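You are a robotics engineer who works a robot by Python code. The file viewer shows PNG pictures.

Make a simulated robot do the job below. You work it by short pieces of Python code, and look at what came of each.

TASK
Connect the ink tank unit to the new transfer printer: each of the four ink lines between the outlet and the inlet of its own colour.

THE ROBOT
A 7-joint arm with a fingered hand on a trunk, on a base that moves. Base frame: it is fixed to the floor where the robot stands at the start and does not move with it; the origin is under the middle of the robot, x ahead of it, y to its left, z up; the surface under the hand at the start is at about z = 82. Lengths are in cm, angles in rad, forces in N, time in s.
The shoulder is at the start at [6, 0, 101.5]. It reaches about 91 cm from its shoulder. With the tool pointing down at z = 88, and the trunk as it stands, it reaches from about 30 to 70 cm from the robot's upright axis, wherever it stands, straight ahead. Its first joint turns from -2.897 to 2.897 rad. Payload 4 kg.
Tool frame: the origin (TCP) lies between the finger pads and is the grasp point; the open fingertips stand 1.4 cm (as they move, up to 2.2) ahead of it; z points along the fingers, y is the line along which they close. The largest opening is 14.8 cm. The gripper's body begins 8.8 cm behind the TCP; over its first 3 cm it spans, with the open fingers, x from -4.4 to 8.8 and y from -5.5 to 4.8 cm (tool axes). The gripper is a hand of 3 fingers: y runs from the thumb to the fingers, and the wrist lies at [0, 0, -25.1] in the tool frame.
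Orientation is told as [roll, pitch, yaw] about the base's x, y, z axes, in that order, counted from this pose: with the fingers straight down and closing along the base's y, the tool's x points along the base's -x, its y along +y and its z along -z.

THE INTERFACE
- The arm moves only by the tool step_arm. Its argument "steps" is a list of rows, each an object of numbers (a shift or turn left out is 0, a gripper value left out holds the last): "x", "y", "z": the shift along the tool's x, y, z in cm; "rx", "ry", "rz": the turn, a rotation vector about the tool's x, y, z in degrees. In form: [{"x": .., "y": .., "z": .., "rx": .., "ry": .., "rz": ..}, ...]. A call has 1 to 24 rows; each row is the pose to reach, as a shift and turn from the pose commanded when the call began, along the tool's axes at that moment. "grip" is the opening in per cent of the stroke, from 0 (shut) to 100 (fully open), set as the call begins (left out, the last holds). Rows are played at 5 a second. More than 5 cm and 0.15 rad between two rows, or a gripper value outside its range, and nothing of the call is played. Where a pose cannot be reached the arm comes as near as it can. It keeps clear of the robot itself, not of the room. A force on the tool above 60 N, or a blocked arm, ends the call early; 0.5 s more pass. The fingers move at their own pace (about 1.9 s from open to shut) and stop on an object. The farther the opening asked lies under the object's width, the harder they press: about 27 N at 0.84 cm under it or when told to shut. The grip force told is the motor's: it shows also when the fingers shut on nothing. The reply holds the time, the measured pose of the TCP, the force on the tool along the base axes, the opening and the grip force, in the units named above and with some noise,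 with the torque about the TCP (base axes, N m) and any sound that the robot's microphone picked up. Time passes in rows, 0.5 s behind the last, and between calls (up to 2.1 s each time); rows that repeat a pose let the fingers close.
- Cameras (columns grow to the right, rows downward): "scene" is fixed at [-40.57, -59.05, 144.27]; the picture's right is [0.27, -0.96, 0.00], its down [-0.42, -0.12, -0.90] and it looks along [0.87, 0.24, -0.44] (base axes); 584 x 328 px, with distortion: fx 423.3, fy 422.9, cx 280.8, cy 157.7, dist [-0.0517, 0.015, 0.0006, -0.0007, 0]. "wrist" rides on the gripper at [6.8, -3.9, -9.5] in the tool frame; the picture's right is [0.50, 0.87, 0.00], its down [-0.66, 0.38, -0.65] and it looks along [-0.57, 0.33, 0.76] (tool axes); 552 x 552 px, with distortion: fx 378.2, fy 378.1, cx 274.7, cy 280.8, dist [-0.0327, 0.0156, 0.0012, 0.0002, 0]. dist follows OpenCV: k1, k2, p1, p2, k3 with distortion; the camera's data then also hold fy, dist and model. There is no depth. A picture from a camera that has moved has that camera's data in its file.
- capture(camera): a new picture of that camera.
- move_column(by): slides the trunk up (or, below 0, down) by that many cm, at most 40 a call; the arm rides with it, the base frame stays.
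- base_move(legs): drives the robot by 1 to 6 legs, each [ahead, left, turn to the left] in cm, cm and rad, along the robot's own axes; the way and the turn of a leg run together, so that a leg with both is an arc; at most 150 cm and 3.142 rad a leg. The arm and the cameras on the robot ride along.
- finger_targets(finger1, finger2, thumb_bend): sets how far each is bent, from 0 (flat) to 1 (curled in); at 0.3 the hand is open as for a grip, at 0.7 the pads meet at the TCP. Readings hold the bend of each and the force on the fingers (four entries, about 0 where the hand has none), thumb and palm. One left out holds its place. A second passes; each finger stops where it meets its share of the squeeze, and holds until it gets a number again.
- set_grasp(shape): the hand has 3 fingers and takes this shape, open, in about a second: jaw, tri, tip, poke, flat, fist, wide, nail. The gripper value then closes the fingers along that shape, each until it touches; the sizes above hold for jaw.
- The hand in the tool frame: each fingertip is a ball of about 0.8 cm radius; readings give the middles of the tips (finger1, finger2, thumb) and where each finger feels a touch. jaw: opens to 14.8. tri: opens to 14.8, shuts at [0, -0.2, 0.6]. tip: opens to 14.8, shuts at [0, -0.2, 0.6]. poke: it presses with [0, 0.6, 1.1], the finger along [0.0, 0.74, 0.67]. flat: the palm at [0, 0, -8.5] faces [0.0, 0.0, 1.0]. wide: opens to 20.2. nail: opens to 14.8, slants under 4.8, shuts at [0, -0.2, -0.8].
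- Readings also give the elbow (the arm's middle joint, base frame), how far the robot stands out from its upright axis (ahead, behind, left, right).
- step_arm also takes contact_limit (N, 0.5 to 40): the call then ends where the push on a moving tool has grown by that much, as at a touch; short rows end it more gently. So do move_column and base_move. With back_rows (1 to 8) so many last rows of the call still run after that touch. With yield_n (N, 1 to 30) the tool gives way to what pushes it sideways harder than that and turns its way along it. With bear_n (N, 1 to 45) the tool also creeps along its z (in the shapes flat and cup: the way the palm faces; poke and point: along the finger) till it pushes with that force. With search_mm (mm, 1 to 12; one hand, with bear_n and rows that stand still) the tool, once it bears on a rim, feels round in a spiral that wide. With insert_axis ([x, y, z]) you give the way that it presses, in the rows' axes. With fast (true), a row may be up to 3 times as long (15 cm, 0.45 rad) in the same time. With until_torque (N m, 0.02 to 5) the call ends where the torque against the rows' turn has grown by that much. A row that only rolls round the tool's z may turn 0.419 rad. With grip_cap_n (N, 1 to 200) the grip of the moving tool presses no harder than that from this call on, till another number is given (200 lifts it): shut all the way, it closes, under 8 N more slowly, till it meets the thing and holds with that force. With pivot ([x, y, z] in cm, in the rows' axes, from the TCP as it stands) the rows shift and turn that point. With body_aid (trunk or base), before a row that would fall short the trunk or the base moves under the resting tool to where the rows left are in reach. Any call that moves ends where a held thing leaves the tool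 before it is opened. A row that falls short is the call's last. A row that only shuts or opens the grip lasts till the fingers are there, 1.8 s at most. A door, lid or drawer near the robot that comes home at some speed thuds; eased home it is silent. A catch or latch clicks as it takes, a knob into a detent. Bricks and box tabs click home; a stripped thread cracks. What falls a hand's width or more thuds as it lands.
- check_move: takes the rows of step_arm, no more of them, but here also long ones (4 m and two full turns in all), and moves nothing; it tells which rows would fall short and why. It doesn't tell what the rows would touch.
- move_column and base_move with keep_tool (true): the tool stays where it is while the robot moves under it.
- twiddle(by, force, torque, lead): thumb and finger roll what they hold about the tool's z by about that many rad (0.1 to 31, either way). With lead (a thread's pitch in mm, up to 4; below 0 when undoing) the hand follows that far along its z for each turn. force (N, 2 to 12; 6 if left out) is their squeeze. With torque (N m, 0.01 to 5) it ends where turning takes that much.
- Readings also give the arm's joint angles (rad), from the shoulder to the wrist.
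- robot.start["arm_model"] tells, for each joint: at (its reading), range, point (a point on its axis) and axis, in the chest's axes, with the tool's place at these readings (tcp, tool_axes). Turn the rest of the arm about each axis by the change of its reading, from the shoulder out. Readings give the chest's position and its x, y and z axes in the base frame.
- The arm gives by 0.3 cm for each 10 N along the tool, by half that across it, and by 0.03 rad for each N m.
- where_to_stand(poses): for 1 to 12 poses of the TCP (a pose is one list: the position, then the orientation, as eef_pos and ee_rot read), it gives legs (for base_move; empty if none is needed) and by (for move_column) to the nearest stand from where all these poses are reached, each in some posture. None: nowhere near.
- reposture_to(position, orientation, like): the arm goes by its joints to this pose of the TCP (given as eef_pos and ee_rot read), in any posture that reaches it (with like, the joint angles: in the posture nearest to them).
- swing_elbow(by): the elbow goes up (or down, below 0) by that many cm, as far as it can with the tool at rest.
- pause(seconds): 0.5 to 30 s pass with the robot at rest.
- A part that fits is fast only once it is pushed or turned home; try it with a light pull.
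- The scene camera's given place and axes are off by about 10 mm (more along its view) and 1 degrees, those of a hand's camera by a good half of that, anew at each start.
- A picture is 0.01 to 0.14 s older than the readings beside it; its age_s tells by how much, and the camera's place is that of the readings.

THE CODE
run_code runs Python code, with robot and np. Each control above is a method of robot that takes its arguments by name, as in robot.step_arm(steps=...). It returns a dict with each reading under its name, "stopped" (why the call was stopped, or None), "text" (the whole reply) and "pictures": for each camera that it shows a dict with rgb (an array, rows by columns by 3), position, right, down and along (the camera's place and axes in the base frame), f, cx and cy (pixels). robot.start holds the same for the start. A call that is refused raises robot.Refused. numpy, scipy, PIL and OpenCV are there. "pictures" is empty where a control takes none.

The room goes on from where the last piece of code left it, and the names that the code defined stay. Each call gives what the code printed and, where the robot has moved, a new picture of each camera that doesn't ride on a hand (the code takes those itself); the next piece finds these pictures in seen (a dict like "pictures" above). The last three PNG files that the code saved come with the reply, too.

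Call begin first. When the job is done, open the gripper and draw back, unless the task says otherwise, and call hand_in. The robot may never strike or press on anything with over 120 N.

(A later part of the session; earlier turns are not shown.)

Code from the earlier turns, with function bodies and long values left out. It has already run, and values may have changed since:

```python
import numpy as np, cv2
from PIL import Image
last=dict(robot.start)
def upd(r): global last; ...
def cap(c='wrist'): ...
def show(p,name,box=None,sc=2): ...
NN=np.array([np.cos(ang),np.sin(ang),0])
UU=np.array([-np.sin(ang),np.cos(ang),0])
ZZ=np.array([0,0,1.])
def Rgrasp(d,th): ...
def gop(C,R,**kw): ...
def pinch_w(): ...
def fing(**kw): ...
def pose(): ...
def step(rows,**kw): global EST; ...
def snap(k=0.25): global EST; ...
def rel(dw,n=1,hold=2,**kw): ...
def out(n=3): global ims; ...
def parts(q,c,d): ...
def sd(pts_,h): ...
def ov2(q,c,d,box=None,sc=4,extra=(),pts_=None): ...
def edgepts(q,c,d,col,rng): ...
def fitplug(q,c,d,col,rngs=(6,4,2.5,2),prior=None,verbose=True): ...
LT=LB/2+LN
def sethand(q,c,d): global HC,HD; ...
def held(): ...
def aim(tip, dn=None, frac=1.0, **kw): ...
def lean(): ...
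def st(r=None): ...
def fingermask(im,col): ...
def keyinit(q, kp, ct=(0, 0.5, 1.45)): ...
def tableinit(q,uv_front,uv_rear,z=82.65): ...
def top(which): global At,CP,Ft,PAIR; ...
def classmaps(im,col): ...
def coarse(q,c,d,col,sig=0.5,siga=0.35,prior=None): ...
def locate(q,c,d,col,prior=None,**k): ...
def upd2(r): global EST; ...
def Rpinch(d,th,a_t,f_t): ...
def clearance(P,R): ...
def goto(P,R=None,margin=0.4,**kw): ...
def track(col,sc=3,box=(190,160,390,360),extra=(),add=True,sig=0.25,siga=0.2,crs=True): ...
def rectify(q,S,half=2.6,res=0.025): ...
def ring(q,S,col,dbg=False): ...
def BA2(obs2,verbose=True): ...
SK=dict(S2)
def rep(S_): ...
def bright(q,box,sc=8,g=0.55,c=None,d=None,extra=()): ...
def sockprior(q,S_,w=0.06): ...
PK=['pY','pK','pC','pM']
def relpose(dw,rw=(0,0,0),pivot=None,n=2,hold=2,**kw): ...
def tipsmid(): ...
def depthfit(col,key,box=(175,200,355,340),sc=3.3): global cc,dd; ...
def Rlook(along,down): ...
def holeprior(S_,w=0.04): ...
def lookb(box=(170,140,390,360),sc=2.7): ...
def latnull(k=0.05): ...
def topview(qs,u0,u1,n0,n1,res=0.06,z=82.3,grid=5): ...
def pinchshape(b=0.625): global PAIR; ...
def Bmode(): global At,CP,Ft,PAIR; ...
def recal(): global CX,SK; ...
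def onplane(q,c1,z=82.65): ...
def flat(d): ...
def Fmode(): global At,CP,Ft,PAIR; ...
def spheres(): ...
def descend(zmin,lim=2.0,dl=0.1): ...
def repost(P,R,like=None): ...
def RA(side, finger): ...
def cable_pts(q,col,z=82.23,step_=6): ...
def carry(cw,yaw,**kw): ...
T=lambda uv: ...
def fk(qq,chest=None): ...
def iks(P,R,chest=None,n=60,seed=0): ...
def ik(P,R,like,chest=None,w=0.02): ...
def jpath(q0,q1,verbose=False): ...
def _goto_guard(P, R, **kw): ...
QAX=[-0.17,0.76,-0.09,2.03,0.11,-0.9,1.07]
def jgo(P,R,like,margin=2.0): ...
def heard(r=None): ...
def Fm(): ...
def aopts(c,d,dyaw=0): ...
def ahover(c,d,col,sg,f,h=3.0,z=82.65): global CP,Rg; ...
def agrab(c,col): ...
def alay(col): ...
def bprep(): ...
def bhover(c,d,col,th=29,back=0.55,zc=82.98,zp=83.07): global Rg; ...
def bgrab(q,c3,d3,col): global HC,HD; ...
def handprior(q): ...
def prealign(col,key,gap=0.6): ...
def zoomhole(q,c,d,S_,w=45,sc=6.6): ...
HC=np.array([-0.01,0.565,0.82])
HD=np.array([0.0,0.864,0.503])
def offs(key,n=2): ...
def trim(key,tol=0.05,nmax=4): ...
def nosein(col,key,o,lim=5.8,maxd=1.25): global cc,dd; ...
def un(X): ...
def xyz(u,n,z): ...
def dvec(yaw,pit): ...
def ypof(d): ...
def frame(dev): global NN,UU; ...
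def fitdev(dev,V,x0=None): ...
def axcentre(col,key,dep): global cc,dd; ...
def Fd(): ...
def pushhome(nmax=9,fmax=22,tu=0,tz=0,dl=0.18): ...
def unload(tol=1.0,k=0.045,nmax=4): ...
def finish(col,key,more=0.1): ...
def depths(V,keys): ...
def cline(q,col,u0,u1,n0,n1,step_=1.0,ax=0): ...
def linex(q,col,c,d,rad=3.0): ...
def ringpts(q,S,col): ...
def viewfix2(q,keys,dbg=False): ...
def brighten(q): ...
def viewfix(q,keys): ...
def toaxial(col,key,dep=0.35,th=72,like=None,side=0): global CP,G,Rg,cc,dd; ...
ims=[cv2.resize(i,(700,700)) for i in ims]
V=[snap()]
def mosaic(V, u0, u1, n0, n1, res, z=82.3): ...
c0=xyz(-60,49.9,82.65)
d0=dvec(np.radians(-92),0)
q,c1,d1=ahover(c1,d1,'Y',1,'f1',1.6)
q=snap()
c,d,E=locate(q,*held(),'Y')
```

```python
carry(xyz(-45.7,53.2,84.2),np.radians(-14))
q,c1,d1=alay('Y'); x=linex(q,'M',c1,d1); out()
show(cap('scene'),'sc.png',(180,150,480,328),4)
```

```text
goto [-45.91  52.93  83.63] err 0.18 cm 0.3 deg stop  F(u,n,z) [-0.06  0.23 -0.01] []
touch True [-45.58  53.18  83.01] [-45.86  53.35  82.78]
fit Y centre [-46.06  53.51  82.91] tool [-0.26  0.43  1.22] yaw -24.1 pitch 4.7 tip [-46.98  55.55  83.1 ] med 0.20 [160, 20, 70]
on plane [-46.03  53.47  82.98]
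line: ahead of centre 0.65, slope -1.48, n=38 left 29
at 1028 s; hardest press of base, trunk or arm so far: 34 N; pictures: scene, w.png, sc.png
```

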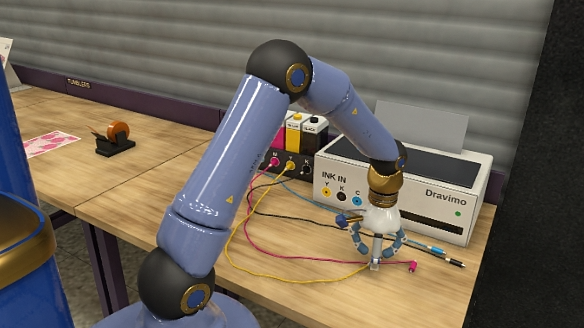

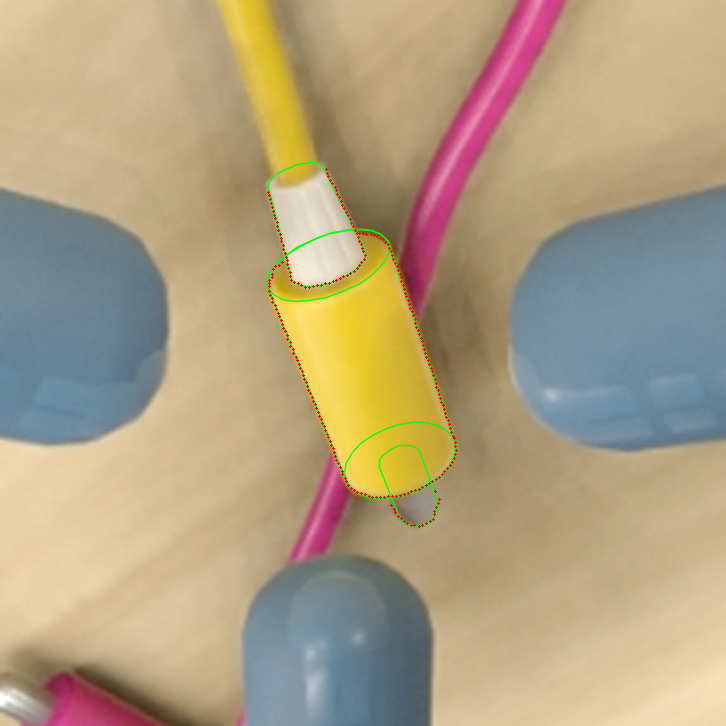

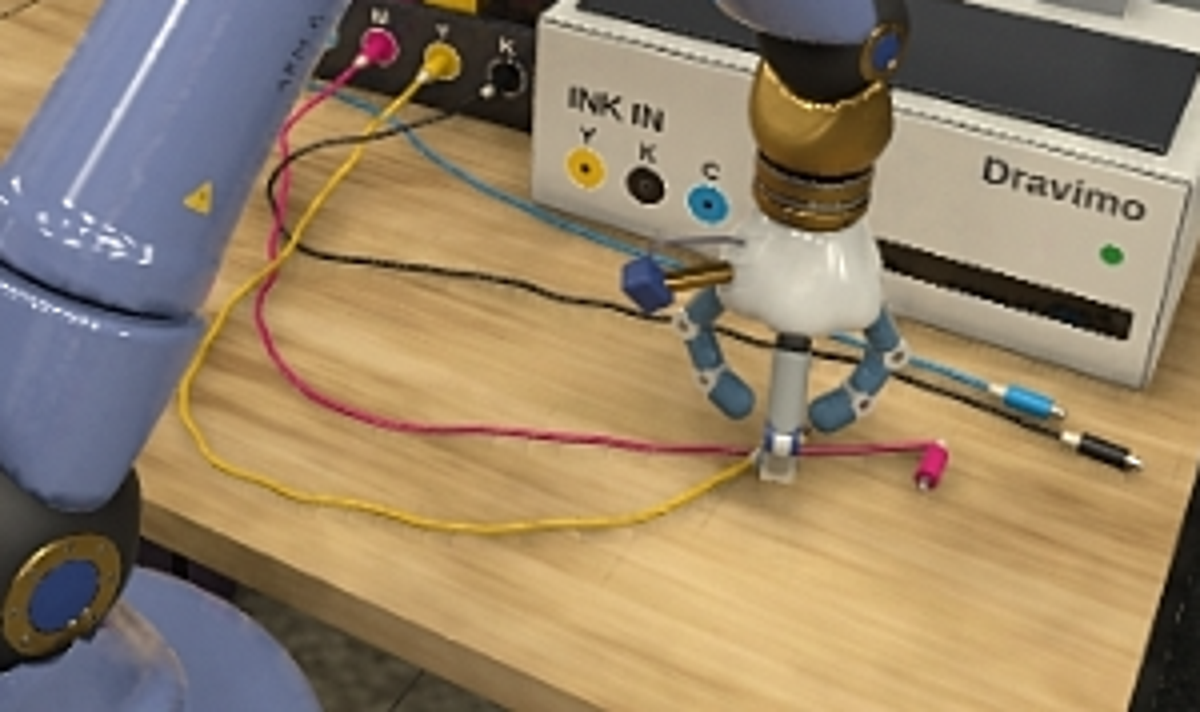

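```python
def axz(q,c3,d3):
    c=q['R'].T@(c3-q['P']); d=q['R'].T@d3; print('axis height at tips (tool z, want <=0.6): %.2f'%(c[2]+(0.32-c[1])*d[2]/d[1]))
bprep()
q,c3,d3=bhover(c1,d1,'Y',th=30,back=0.55,zc=82.92,zp=83.0); out(); axz(q,c3,d3)
```

```text
goto [-45.95  53.01  89.13] err 0.19 cm 0.1 deg stop  F(u,n,z) [ 0.23 -0.39  0.63] []
{'finger1': 0.625, 'finger2': 0.625, 'thumb_bend': 1.0} -> [0.62, 0.62, 1.0] [[2.04, 1.17, 0.64], [-1.98, 1.25, 0.56], [-0.02, 2.79, -3.57]] [0.0, 0.1, 0.0, 0.0, 0.0, 0.1] gf 0.0 F [0.5, 0.3, -0.2] None
goto [-45.47  52.18  86.59] err 0.13 cm 0.4 deg stop  F(u,n,z) [-0.34  0.17 -0.29] []
fit Y centre [-46.11  53.49  82.8 ] tool [-0.02 -0.65  4.05] yaw -23.7 pitch 4.8 tip [-47.01  55.55  82.99] med 0.23 [142, 19, 58]
on plane [-45.98  53.42  82.92]
goto [-45.4   52.09  84.27] err 0.10 cm 0.2 deg stop  F(u,n,z) [ 0.1   0.25 -0.13] []
fit Y centre [-46.15  53.48  82.89] tool [-0.13  0.71  1.98] yaw -23.2 pitch 5.1 tip [-47.04  55.54  83.09] med 0.23 [122, 4, 63]
on plane [-46.11  53.46  82.92]
goto [-45.53  52.12  83.17] err 0.12 cm 0.4 deg stop  F(u,n,z) [-0.09  0.03  0.16] []
t 1041.0 pinch [-45.87  52.95  83.  ] F [-0.09  0.03  0.16] op 3.6 gf 0.2 tips [[2.04, 1.17, 0.64], [-1.98, 1.25, 0.56], [0.04, 2.81, -3.82]] ff [0.0, 0.0, 0.1, 0.1, 0.0, 0.0] touch None stop  []
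fit Y centre [-46.13  53.51  82.88] tool [-0.03  1.15  1.03] yaw -23.5 pitch 4.7 tip [-47.02  55.56  83.07] med 0.20 [129, 15, 67]
[0.319, 0.318, -0.04, 2.36, 0.267, -0.068, -0.202] [-34.07  24.24 132.2 ]
axis height at tips (tool z, want <=0.6): 0.63
at 1041 s; hardest press of base, trunk or arm so far: 34 N; pictures: scene, w.png
```

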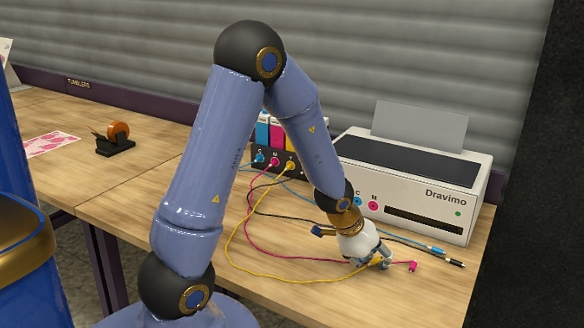

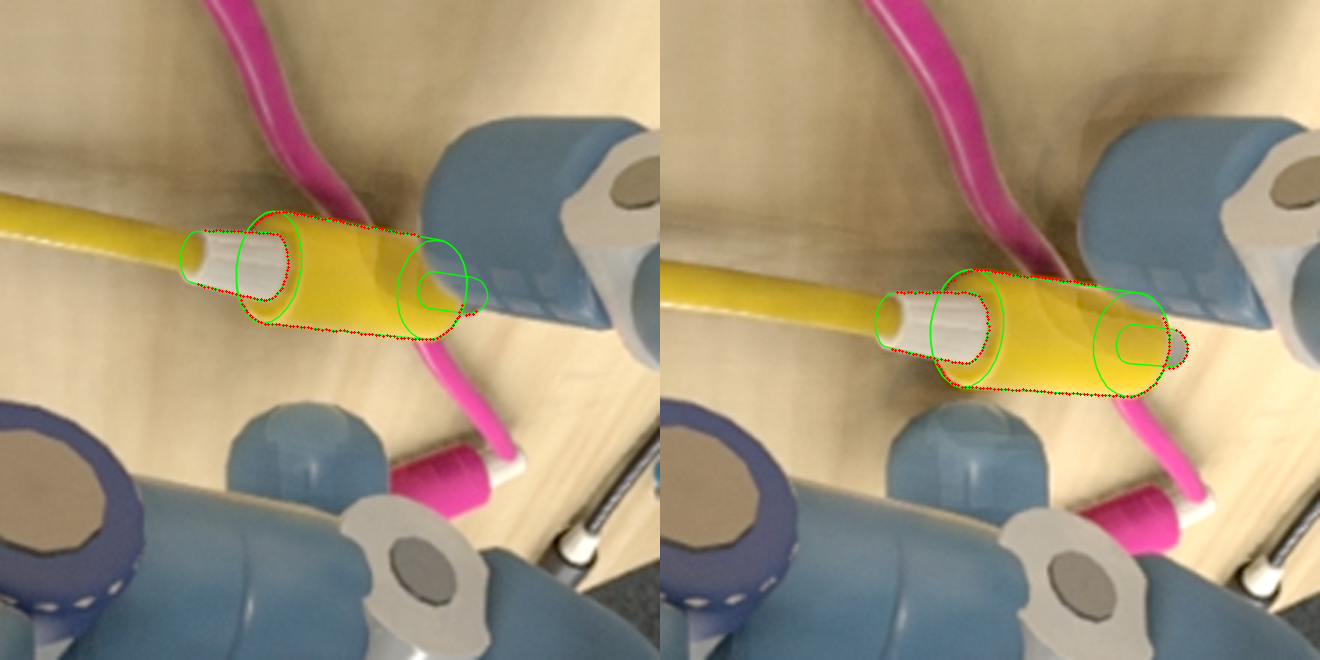

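```python
rel(-ZZ*0.04)
bgrab(q,c3,d3,'Y')
upd(robot.pause(seconds=2)); st(); q,c,d=track('Y',crs=False); print(HC,HD); out(); print(last['joint angles'])
```

```text
{'finger1': 0.73, 'finger2': 0.73} -> [0.68, 0.67, 1.0] [[1.23, 0.41, 0.63], [-1.22, 0.58, 0.66], [0.04, 2.81, -3.82]] [7.5, 10.6, 0.1, 0.0, 0.0, 0.0] gf 9.1 F [0.3, -0.8, 3.9] None
t 1043.4 pinch [-45.84  52.96  82.99] F [-0.83  0.78  4.25] op 3.68 gf 8.9 tips [[1.23, 0.41, 0.63], [-1.08, 0.47, 0.62], [0.04, 2.81, -3.82]] ff [7.4, 11.2, 0.0, 0.0, 0.0, 0.1] touch [[0.64, 0.44, 0.78], [-0.84, 0.27, 0.82], None] stop  []
t 1045.3 pinch [-45.82  52.99  84.46] F [-0.38 -0.26 -0.14] op 3.72 gf 7.4 tips [[1.12, 0.31, 0.6], [-1.12, 0.36, 0.73], [0.04, 2.81, -3.82]] ff [7.3, 7.3, 0.1, 0.0, 0.0, 0.0] touch [[0.68, 0.29, 0.72], [-0.58, 0.26, 0.66], None] stop  []
fit Y centre [-45.87  53.11  84.12] tool [0.01 0.63 0.96] yaw -21.3 pitch 6.3 tip [-46.68  55.19  84.37] med 0.23 [55, 11, 70]
[0.01 0.63 0.96] [0.04 0.91 0.41]
t 1047.3 pinch [-45.83  52.99  84.47] F [ 0.17  0.02 -0.13] op 3.72 gf 7.2 tips [[1.12, 0.31, 0.6], [-1.12, 0.36, 0.73], [0.04, 2.81, -3.82]] ff [7.3, 7.3, 0.1, 0.1, 0.0, 0.0] touch [[0.56, 0.31, 0.71], [-0.63, 0.31, 0.57], None] stop  []
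fit Y centre [-45.88  53.1   84.12] tool [0.01 0.63 0.96] yaw -21.5 pitch 6.1 tip [-46.7   55.18  84.36] med 0.24 [56, 9, 69]
[0.01 0.63 0.96] [0.04 0.91 0.41]
[0.272, 0.279, -0.093, 2.354, 0.274, -0.019, -0.208]
at 1047 s; hardest press of base, trunk or arm so far: 34 N; pictures: scene, w.png
```

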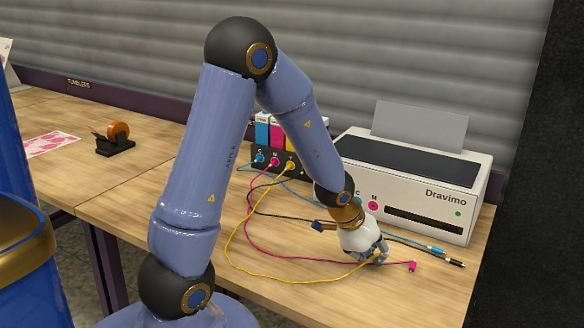

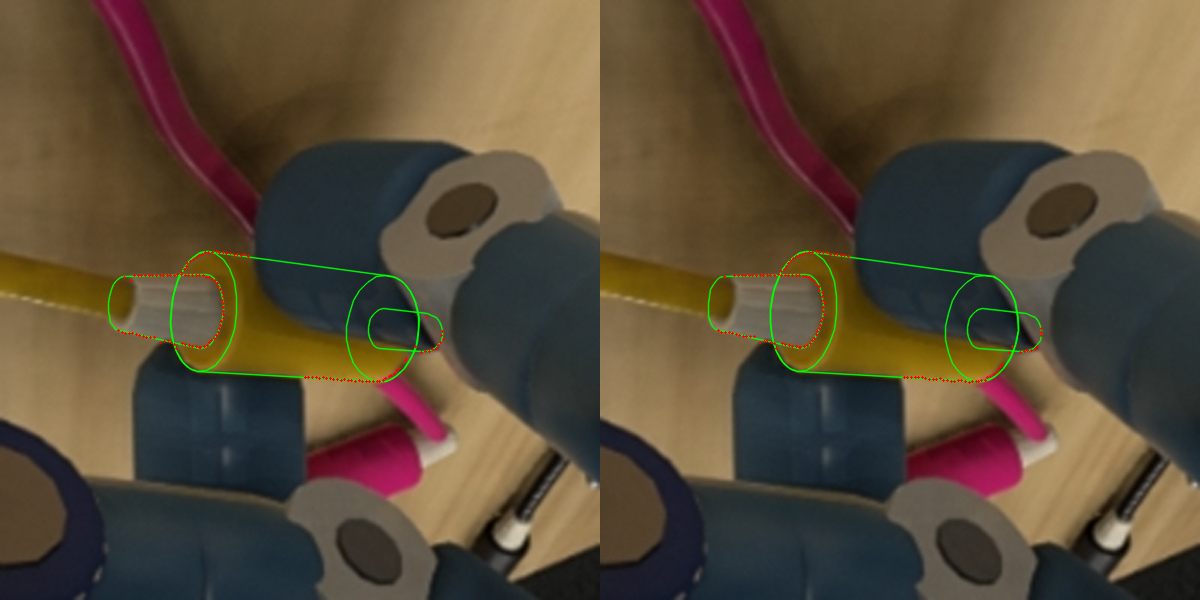

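```python
frame('p'); S_=SK['pY']
goto(pose()[0]+ZZ*3.5+NN*5); print(last['joint angles'])
aim(xyz(-40,64,88),dvec(np.radians(-10),0)); print(last['joint angles'])
aim(xyz(-29,63,88)); print(last['joint angles']); V=[snap()]
aim(S_-NN*5.0+ZZ*2); V.append(snap())
aim(S_-NN*3.5); st(); V.append(snap())
q,c,d=track('Y',crs=False,extra=[S_]); rep(S_); print(HC,HD,viewfix2(q,PK,True)[1],clearance(*pose()))
Image.fromarray(np.hstack([brighten(v)['rgb'] for v in V])).save('full.png')
out()
```

```text
goto [-45.48  57.16  88.13] err 0.11 cm 0.2 deg stop  F(u,n,z) [-0.02  0.1  -0.2 ] []
[0.017, 0.305, -0.33, 2.168, 0.264, 0.166, -0.133]
goto [-39.41  60.84  88.62] err 0.17 cm 0.3 deg stop  F(u,n,z) [ 0.31 -0.09 -0.04] []
[-0.026, 0.367, -0.262, 1.995, 0.227, 0.382, -0.171]
goto [-28.97  59.78  88.62] err 0.25 cm 0.1 deg stop  F(u,n,z) [ 0.43 -0.23 -0.03] []
[-0.234, 0.312, -0.246, 2.075, 0.138, 0.346, -0.058]
goto [-25.09  61.85  89.08] err 0.07 cm 0.1 deg stop  F(u,n,z) [ 0.31  0.18 -0.19] []
goto [-25.09  63.35  87.08] err 0.18 cm 0.3 deg stop  F(u,n,z) [ 0.2   0.47 -0.35] []
t 1052.2 pinch [-25.1   64.25  86.85] F [ 0.2   0.47 -0.35] op 3.7 gf 7.3 tips [[1.12, 0.31, 0.6], [-1.23, 0.27, 0.67], [0.04, 2.81, -3.82]] ff [7.3, 7.2, 0.1, 0.1, 0.0, 0.0] touch [[0.58, 0.33, 0.65], [-0.57, 0.36, 0.57], None] stop  []
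fit Y centre [-25.05  64.3   86.55] tool [-0.    0.56  0.94] yaw -1.0 pitch -1.0 tip [-25.09  66.55  86.51] med 0.21 [49, 7, 68]
   tip-socket (u,n,z) [ 0.03 -3.52  0.05] yaw/pitch [-1.01 -1.04] lean 24.3
[('pY', 0), ('pK', 45), ('pC', 7), ('pM', 5)]
[-0.    0.56  0.94] [0.02 0.9  0.43] [-0.15  0.   -0.08] (np.float64(4.66453133483779), 'f1dj-printer')
at 1052 s; hardest press of base, trunk or arm so far: 34 N; pictures: scene, full.png, w.png
```

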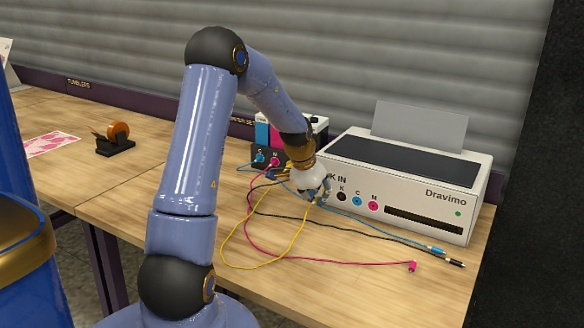

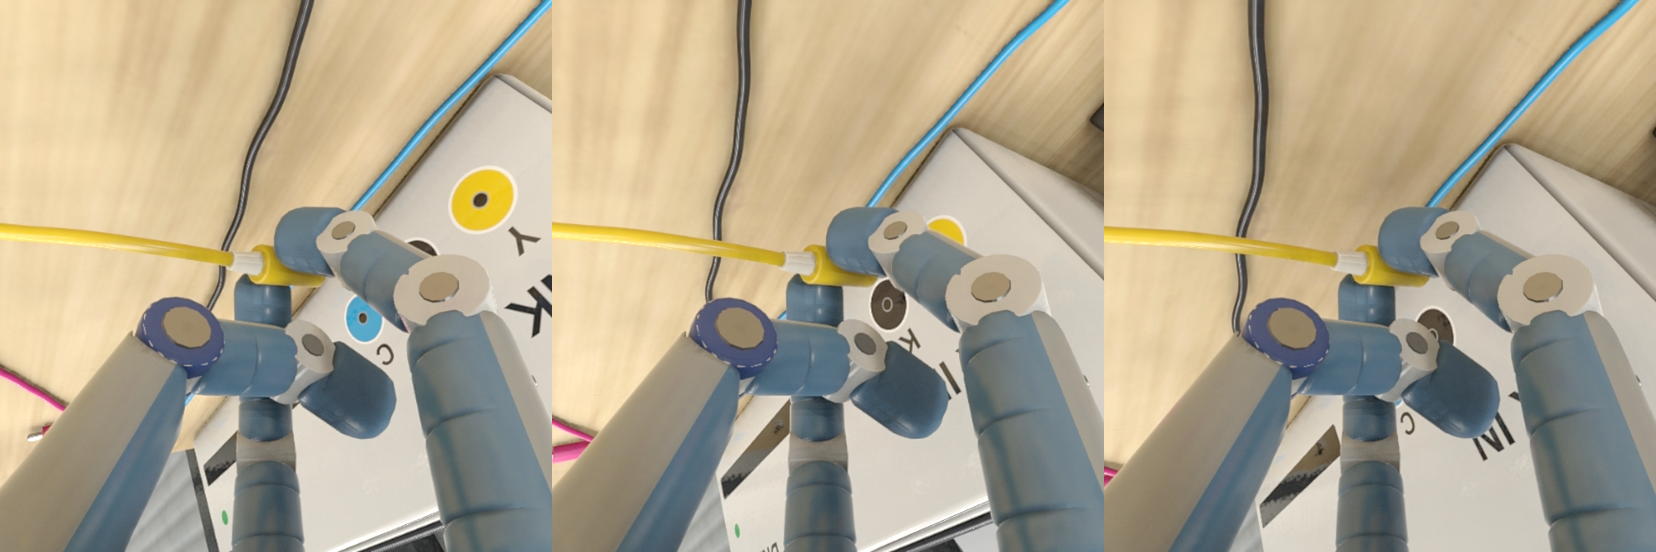

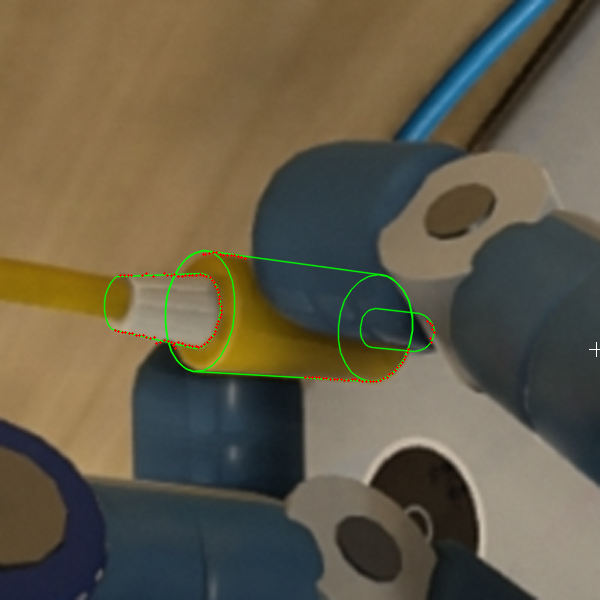

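```python
aim(xyz(-32,67,86.5)); V.append(snap())
aim(xyz(-36,66,87)); V.append(snap())
aim(xyz(-29,68,86.5)); V.append(snap())
fitdev('p',V)
for v in V: print(viewfix2(v,PK,True)[1])
Image.fromarray(np.hstack([brighten(v)['rgb'] for v in V[3:]])).save('full.png')
```

```text
goto [-31.98  63.84  87.11] err 0.09 cm 0.2 deg stop  F(u,n,z) [-0.59  0.05 -0.1 ] []
goto [-35.98  62.84  87.61] err 0.17 cm 0.0 deg stop  F(u,n,z) [-0.16 -0.42 -0.21] []
goto [-28.98  64.84  87.11] err 0.56 cm 0.5 deg stop  F(u,n,z) [ 0.05  1.1  -0.37] []
[(0, 'pY', 1.38, 1.0), (0, 'pC', 1.37, 0.74), (1, 'pK', 1.39, 0.88), (3, 'pY', 1.4, 0.81), (3, 'pK', 1.39, 0.62), (3, 'pC', 1.39, 0.64), (4, 'pK', 1.41, 1.0), (4, 'pC', 1.39, 0.54), (4, 'pM', 1.39, 0.62), (5, 'pY', 1.39, 1.0)]
dev [-38.69  70.09] psi 0.58 sd [0.04 0.05] 0.2290964974563547 rms 0.5435205979973716
pY [-25.19  69.95  86.46] moved [-0.07 -0.12  0.  ]
pK [-29.69  70.    86.46] moved [-0.07 -0.08  0.  ]
pC [-34.19  70.04  86.46] moved [-0.07 -0.03  0.  ]
pM [-38.69  70.09  86.46] moved [-0.07  0.01  0.  ]
[('pY', 90), ('pK', 18), ('pC', 31), ('pM', 1)]
[ 0.06 -0.    0.12]
[('pY', 32), ('pK', 77), ('pC', 6), ('pM', 1)]
[ 0.03 -0.   -0.06]
[('pY', 0), ('pK', 43), ('pC', 9), ('pM', 4)]
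[-0.06  0.   -0.07]
[('pY', 73), ('pK', 55), ('pC', 58), ('pM', 4)]
[ 0.04 -0.   -0.07]
[('pK', 90), ('pC', 49), ('pM', 55)]
[-0.06  0.    0.09]
[('pY', 90), ('pK', 37), ('pC', 12)]
[-0.04  0.   -0.07]
at 1055 s; hardest press of base, trunk or arm so far: 34 N; pictures: scene, full.png
```

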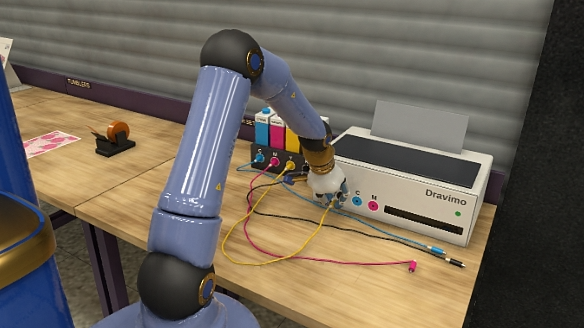

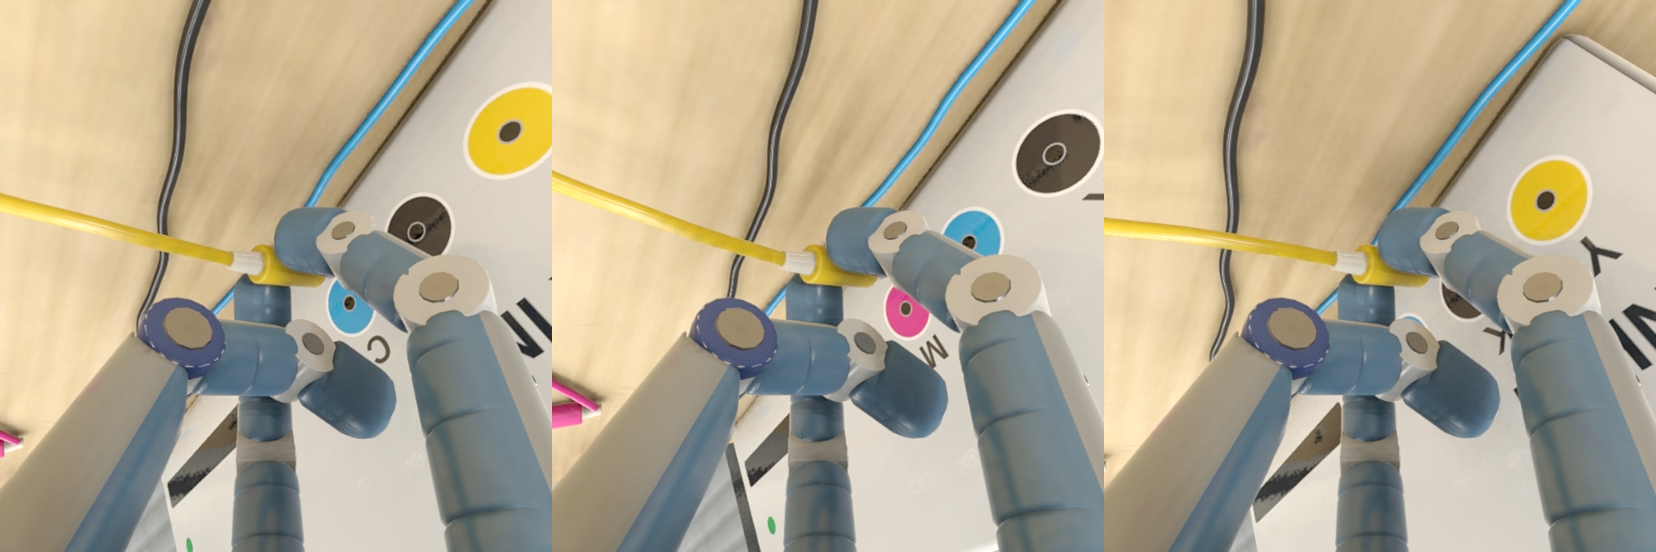

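```python
S_=SK['pY']
q,c,d=track('Y',crs=False,add=False); print(HC,HD)
aim(S_-NN*2.0); aim(S_-NN*0.65,margin=0.1)
q,o=trim('pY'); viewfix2(q,PK,True)
c=q['P']+q['R']@HC; d=q['R']@HD; ims.append(cv2.resize(zoomhole(q,c,d,S_,w=45,sc=5.14),(462,462)))
print(clearance(*pose()))
nosein('Y','pY',o); st(); print(clearance(*pose()))
for i in range(4):
    rel(-NN*0.12,n=1,hold=3); print(Fd())
    if Fd()[1]>1.2: break
depthfit('Y','pY')
Image.fromarray(np.hstack(ims)).save('w.png'); ims=[]
```

```text
fit Y centre [-29.33  65.82  86.15] tool [-0.01  0.55  0.93] yaw -0.4 pitch 0.2 tip [-29.35  68.07  86.16] med 0.20 [44, 6, 64]
[-0.01  0.55  0.93] [0.01 0.91 0.43]
goto [-25.22  64.81  87.07] err 0.39 cm 0.4 deg stop  F(u,n,z) [ 0.23 -0.22 -0.38] []
goto [-25.21  66.16  87.07] err 0.04 cm 0.2 deg stop  F(u,n,z) [-0.51  0.14 -0.55] []
   e [-0.02  0.    0.02] tip-socket [-0.   -0.65 -0.03]
[('pY', 23), ('pK', 0), ('pC', 13), ('pM', 90)]
(np.float64(1.95576070830775), 'f2dj-printer')
push stopped in row 17: the force on the tool changed by as much as was asked; the commanded pose now lies on the row's line, as far along as the tool got [ 0.12 -3.16 -0.2 ] moved 1.37 []
  depth 0.40 yaw 5.1 pitch -1.1 fix [ 0.02 -0.   -0.02] F [-0.06 -0.71 -0.25] ff [8.1, 8.1] tips [[1.14, 0.09, 0.45], [-1.16, 0.16, 0.59]] touch [[0.55, 0.13, 0.61], [-0.8, 0.16, 0.64], None] None []
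t 1061.3 pinch [-25.29  68.24  86.92] F [-0.06 -0.71 -0.25] op 3.73 gf 7.9 tips [[1.14, 0.09, 0.45], [-1.16, 0.16, 0.59], [0.04, 2.81, -3.82]] ff [8.1, 8.1, 0.0, 0.0, 0.0, 0.0] touch [[0.55, 0.13, 0.61], [-0.8, 0.16, 0.64], None] stop  []
(np.float64(0.8150711144759555), 'f2dj-printer')
[-0.07  0.43  0.11]
[-0.08  1.41  0.01]
  depth 0.43 yaw 5.7 pitch 1.0 fix [-0.02  0.    0.03] F [-0.07  1.42  0.01] ff [7.8, 8.1] tips [[1.1, 0.17, 0.6], [-1.25, 0.26, 0.76]] touch [[0.62, 0.14, 0.54], [-0.74, 0.18, 0.63], None] None []
at 1063 s; hardest press of base, trunk or arm so far: 34 N; pictures: scene, w.png
```

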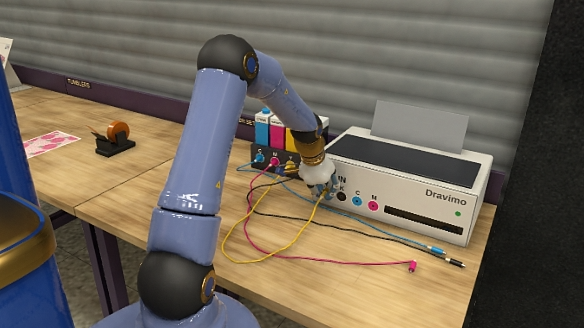

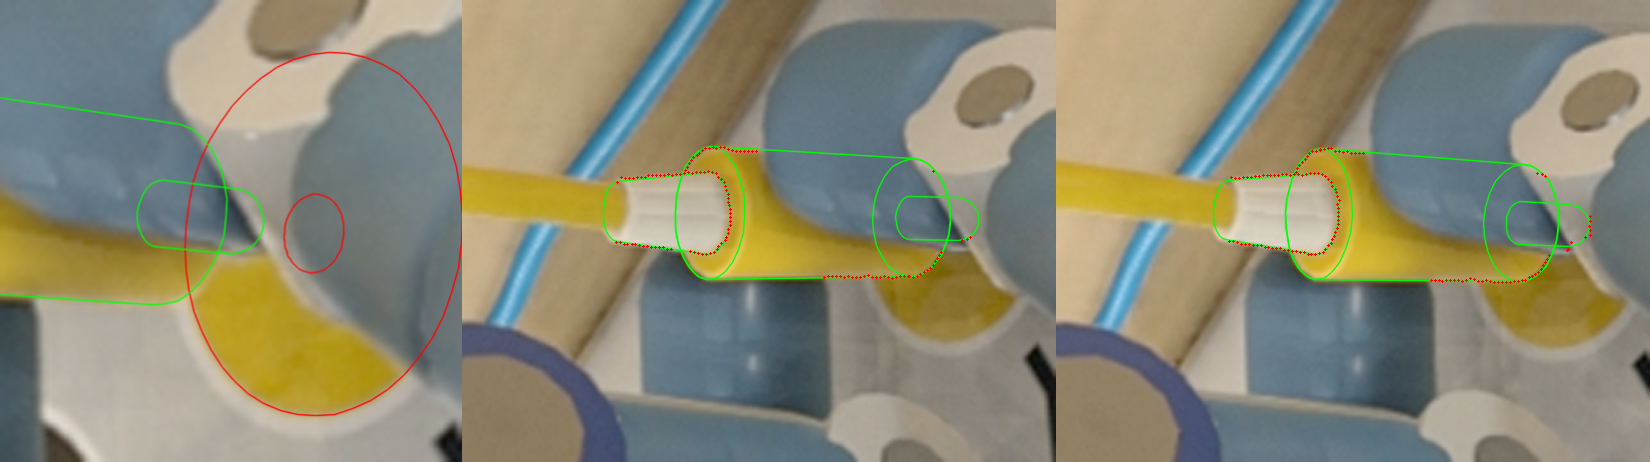

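```python
r=rel(NN*0.85+UU*0.1,n=5,hold=0); print(un(np.array(r['ft_force'])),heard())
rel(-NN*0.65,n=1,hold=2); print(Fd(),clearance(*pose()))
fing(finger1=0.655,finger2=0.655)
dep=depthfit('Y','pY'); print(clearance(*pose())); out()
```

```text
[ 0.41 -7.2   1.  ] []
[-0.8   0.41 -0.03] (np.float64(0.8083381805449505), 'f2dj-printer')
{'finger1': 0.655, 'finger2': 0.655} -> [0.65, 0.65, 0.99] [[1.62, 0.88, 0.61], [-1.67, 0.74, 0.6], [0.04, 2.81, -3.82]] [0.0, 0.0, 0.1, 0.0, 0.0, 0.0] gf 0.1 F [0.4, 0.5, -0.6] None
  depth 0.56 yaw 3.3 pitch -0.6 fix [ 0.01 -0.    0.01] F [ 0.1  -0.17  0.05] ff [0.0, 0.0] tips [[1.62, 0.88, 0.61], [-1.67, 0.74, 0.6]] touch None None []
(np.float64(0.49712491468039843), 'f2dj-printer')
at 1066 s; hardest press of base, trunk or arm so far: 34 N; pictures: scene, w.png
```

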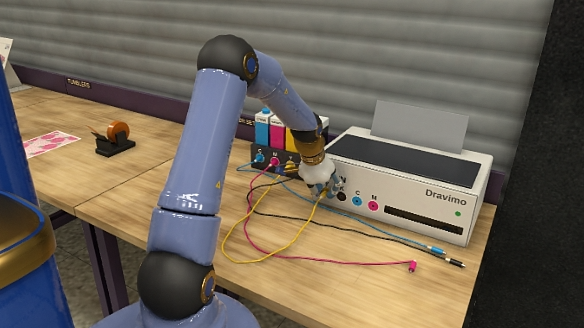

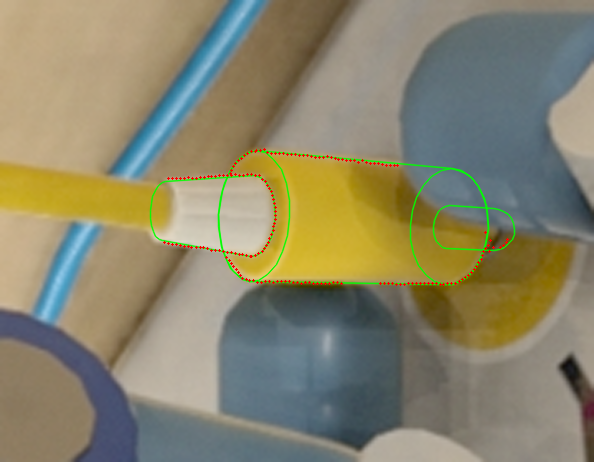

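```python
rel(-NN*0.8,n=2,hold=1); fing(finger1=0.625,finger2=0.625)
goto(pose()[0]-NN*1.0+ZZ*2.5); goto(pose()[0]-NN*4+ZZ*5)
step([{}]*8,grip=22,grip_cap_n=200)
top('f1'); CP=np.array([0,0,0.6]); Rg=Rgrasp(NN,72); G=S_-NN*(LT-0.55+0.7)
ch=(np.array(last['chest position']),np.array(last['chest axes']).T)
print(last['joint angles'])
for dz in (0,12):
    for off in (-8*NN+10*ZZ,-5*NN+8*ZZ,-4*NN+7*ZZ,0*NN):
        q1,e=ik(G+off-Rg@CP,Rg,QAX,chest=(ch[0]+ZZ*dz,ch[1])); print(dz,un(off),q1,'%.4f'%e, jpath(last['joint angles'],q1) if dz==0 else '')
```

```text
{'finger1': 0.625, 'finger2': 0.625} -> [0.62, 0.62, 1.0] [[2.05, 1.08, 0.55], [-2.04, 1.06, 0.57], [0.04, 2.81, -3.82]] [0.2, 0.0, 0.0, 0.1, 0.0, 0.0] gf 0.1 F [0.1, -0.5, 0.1] None
goto [-25.22  65.53  89.69] err 0.10 cm 0.1 deg stop  F(u,n,z) [-0.25 -0.49  0.49] []
goto [-25.26  61.51  94.69] err 0.12 cm 0.1 deg stop  F(u,n,z) [ 0.07 -0.34  0.26] []
[-0.363, 0.262, -0.307, 1.937, 0.091, 0.517, 0.021]
0 [-0.08 -8.   10.  ] [ 0.3   0.2   0.49  2.57  0.29 -0.86  0.83] 0.0495 ((np.float64(4.503317862188808), 'f1dj-printer'), np.float64(132.9178671358329), np.float64(92.70423119287642))
0 [-0.05 -5.    8.  ] [-0.22  0.33 -0.08  2.5   0.15 -0.94  1.02] 0.0000 ((np.float64(2.9300806200695546), 'f1-printer'), np.float64(131.99403803956392), np.float64(92.02008915016668))
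0 [-0.04 -4.    7.  ] [-0.21  0.38 -0.08  2.47  0.14 -0.96  1.03] 0.0000 ((np.float64(2.3172005130489253), 'f1-printer'), np.float64(131.23038803579024), np.float64(91.48396560315646))
0 [0. 0. 0.] [-0.19  0.66 -0.08  2.31  0.12 -1.08  1.08] 0.0000 ((np.float64(-0.8196791299647458), 'f1-printer'), np.float64(125.57917979564306), np.float64(86.49909880876294))
12 [-0.08 -8.   10.  ] [-0.22  0.69 -0.06  2.55  0.15 -1.34  1.1 ] 0.0000 
12 [-0.05 -5.    8.  ] [-0.21  0.77 -0.07  2.43  0.14 -1.31  1.11] 0.0000 
12 [-0.04 -4.    7.  ] [-0.2   0.81 -0.07  2.39  0.14 -1.3   1.11] 0.0000 
12 [0. 0. 0.] [-0.18  1.05 -0.06  2.15  0.13 -1.31  1.11] 0.0000
at 1072 s; hardest press of base, trunk or arm so far: 34 N; pictures: scene
```

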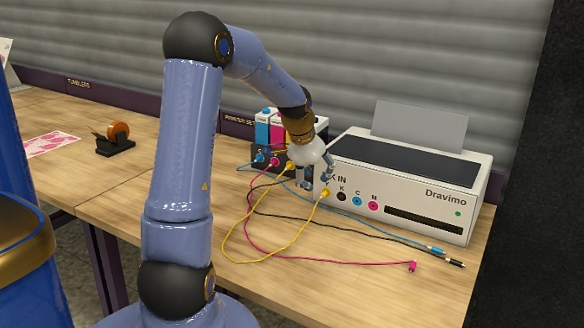

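```python
def axapproach(col,key,dep):
    global G
    S_=SK[key]; G=S_-NN*(LT-dep+0.7)
    jgo(G-5*NN+8*ZZ-Rg@CP,Rg,QAX)
    gop(G-0.5*NN+2.5*ZZ,Rg,margin=-0.5)
    gop(G,Rg,contact_limit=2,margin=-1); st(); print(un(np.array(last['elbow'])),clearance(*pose()))
    o=axcentre(col,key,dep)
    if abs(o@UU)>0.08 or abs(o[2]-0.03)>0.08: rel(-UU*(o@UU)*0.8-ZZ*(o[2]-0.03)*0.8); o=axcentre(col,key,dep)
    return o
o=axapproach('Y','pY',0.5); out()
```

```text
repost None [-0.176, 0.326, -0.037, 2.503, 0.162, -0.946, 1.005] elbow [-27.13  24.84 132.19]
goto [-25.23  66.43  89.14] err 0.32 cm 0.3 deg stop  F(u,n,z) [0.06 0.5  0.21] []
goto [-25.22  66.93  86.64] err 0.15 cm 0.3 deg stop  F(u,n,z) [ 0.06  0.13 -0.15] []
t 1077.1 pinch [-25.19  67.51  86.48] F [ 0.06  0.13 -0.15] op 3.24 gf 0.0 tips [[2.07, 1.21, 0.6], [-2.1, 1.19, 0.59], [-0.01, -2.4, 0.6]] ff [0.0, 0.1, 0.1, 0.0, 0.0, 0.1] touch None stop  []
[-25.49  33.75 125.61] (np.float64(0.8991990138558436), 'f1-printer')
fit Y centre [-25.36  68.22  86.45] tool [0.06 0.29 1.29] yaw 2.7 pitch -1.0 tip [-25.25  70.47  86.41] med 0.21 [153, 11, 57]
depth 0.52 [ 0.02 -0.    0.04]
pinch rel. socket (left,along,up) [ 0.07 -2.45  0.02]
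at 1077 s; hardest press of base, trunk or arm so far: 34 N; pictures: scene, w.png
```

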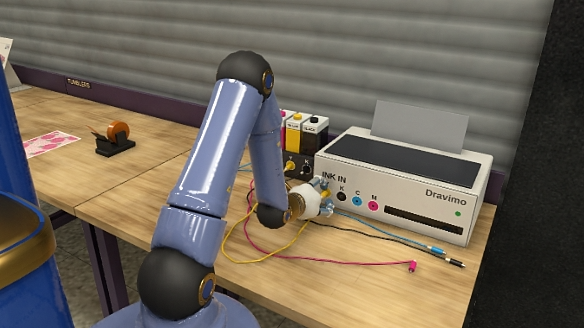

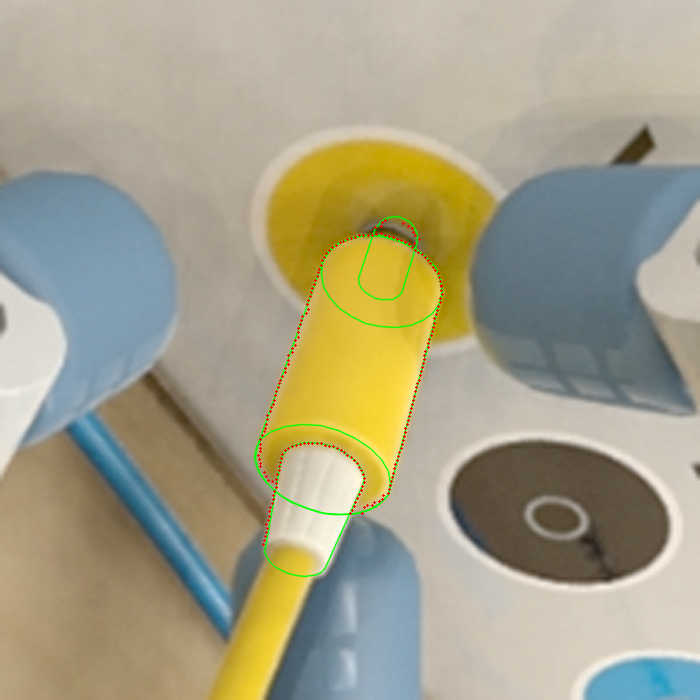

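```python
def axpush(col,key,tz=1.5):
    step([{}]*10,grip=0,grip_cap_n=20); st()
    ok=pushhome(nmax=11,tu=0,tz=tz); print(ok)
    if ok:
        finish(col,key)
        goto(pose()[0]-1.5*NN+0.6*ZZ,margin=-1); goto(pose()[0]-3*NN+7*ZZ)
    else:
        unload(); lookb((180,150,380,350),3.5)
    return ok
rel(-UU*0.08)
ok=axpush('Y','pY'); out()
```

```text
t 1081.1 pinch [-25.18  67.54  86.5 ] F [-0.09  1.44  0.94] op 0.92 gf 20.0 tips [[1.12, 0.58, 0.43], [-1.04, 0.58, 0.46], [0.03, -1.04, 0.46]] ff [19.3, 16.6, 0.0, 0.1, 16.0, 0.0] touch [[0.75, 0.43, 0.74], [-0.4, 0.44, 0.45], [0.14, -0.45, 0.41]] stop  []
0 n 66.78 F [ 0.34 -2.17  1.3 ] ff [20.0, 16.8, 0.0, 0.1, 16.9, 0.0] [] 
1 n 66.99 F [ 0.01 -5.08  1.24] ff [20.0, 17.1, 0.0, 0.0, 17.5, 0.1] [] 
2 n 67.03 F [-0.54 -9.58  1.36] ff [21.1, 18.5, 0.0, 0.0, 18.3, 0.1] [] 
3 n 66.98 F [  0.36 -14.28   1.5 ] ff [22.1, 19.6, 0.1, 0.0, 19.6, 0.1] [] 
4 n 67.02 F [  0.62 -16.86   2.49] ff [23.2, 19.6, 0.1, 0.0, 20.0, 0.0] [] 
5 n 67.01 F [  0.24 -18.5    1.84] ff [23.4, 20.3, 0.1, 0.0, 22.6, 0.0] [] 
6 n 67.27 F [  0.06 -21.37   1.85] ff [24.1, 20.6, 0.0, 0.0, 23.2, 0.0] [] 
7 n 67.31 F [ -0.65 -22.8    0.37] ff [24.2, 21.0, 0.0, 0.0, 23.7, 0.0] [] 
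False
   unloaded [-0.18 -0.57  0.02]
at 1092 s; hardest press of base, trunk or arm so far: 34 N; pictures: scene, w.png
```

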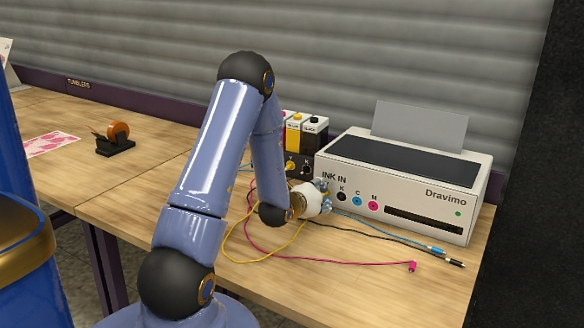

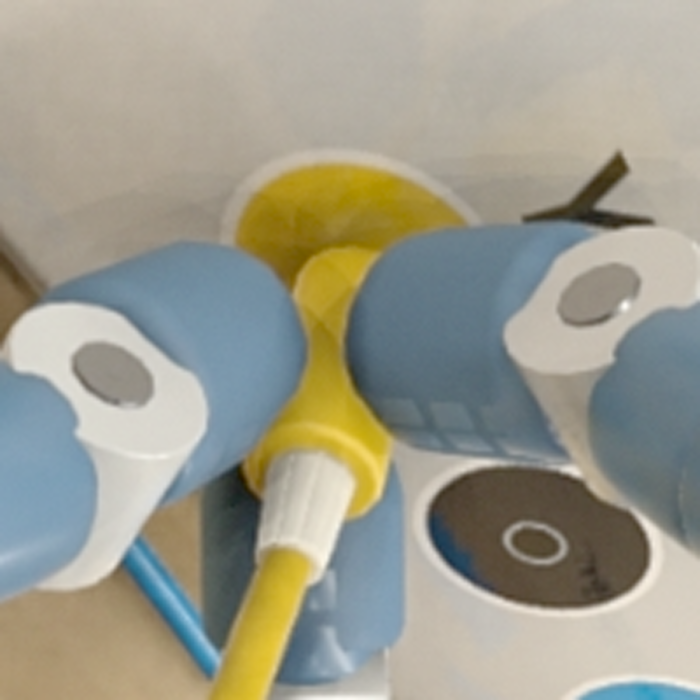

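```python
step([{}]*5,grip=22); st()
o=axcentre('Y','pY',0.7)
q=snap(); print(viewfix2(q,PK,True)[1])
show(brighten(q),'full.png',(220,160,340,320),8)
out()
```

```text
t 1094.1 pinch [-25.19  68.02  86.61] F [-0.22 -0.57 -0.28] op 3.21 gf 0.1 tips [[2.1, 1.26, 0.6], [-2.08, 1.22, 0.59], [-0.05, -2.51, 0.57]] ff [0.1, 0.1, 0.0, 0.1, 0.1, 0.1] touch None stop  []
fit Y centre [-25.34  68.36  86.47] tool [0.   0.03 0.94] yaw 1.2 pitch -2.3 tip [-25.29  70.61  86.38] med 0.23 [145, 12, 57]
depth 0.65 [ 0.16 -0.    0.08]
pinch rel. socket (left,along,up) [-0.11 -1.93  0.1 ]
[('pY', 16), ('pK', 90), ('pC', 69), ('pM', 35)]
[ 0.21 -0.    0.1 ]
at 1094 s; hardest press of base, trunk or arm so far: 34 N; pictures: scene, full.png, w.png
```

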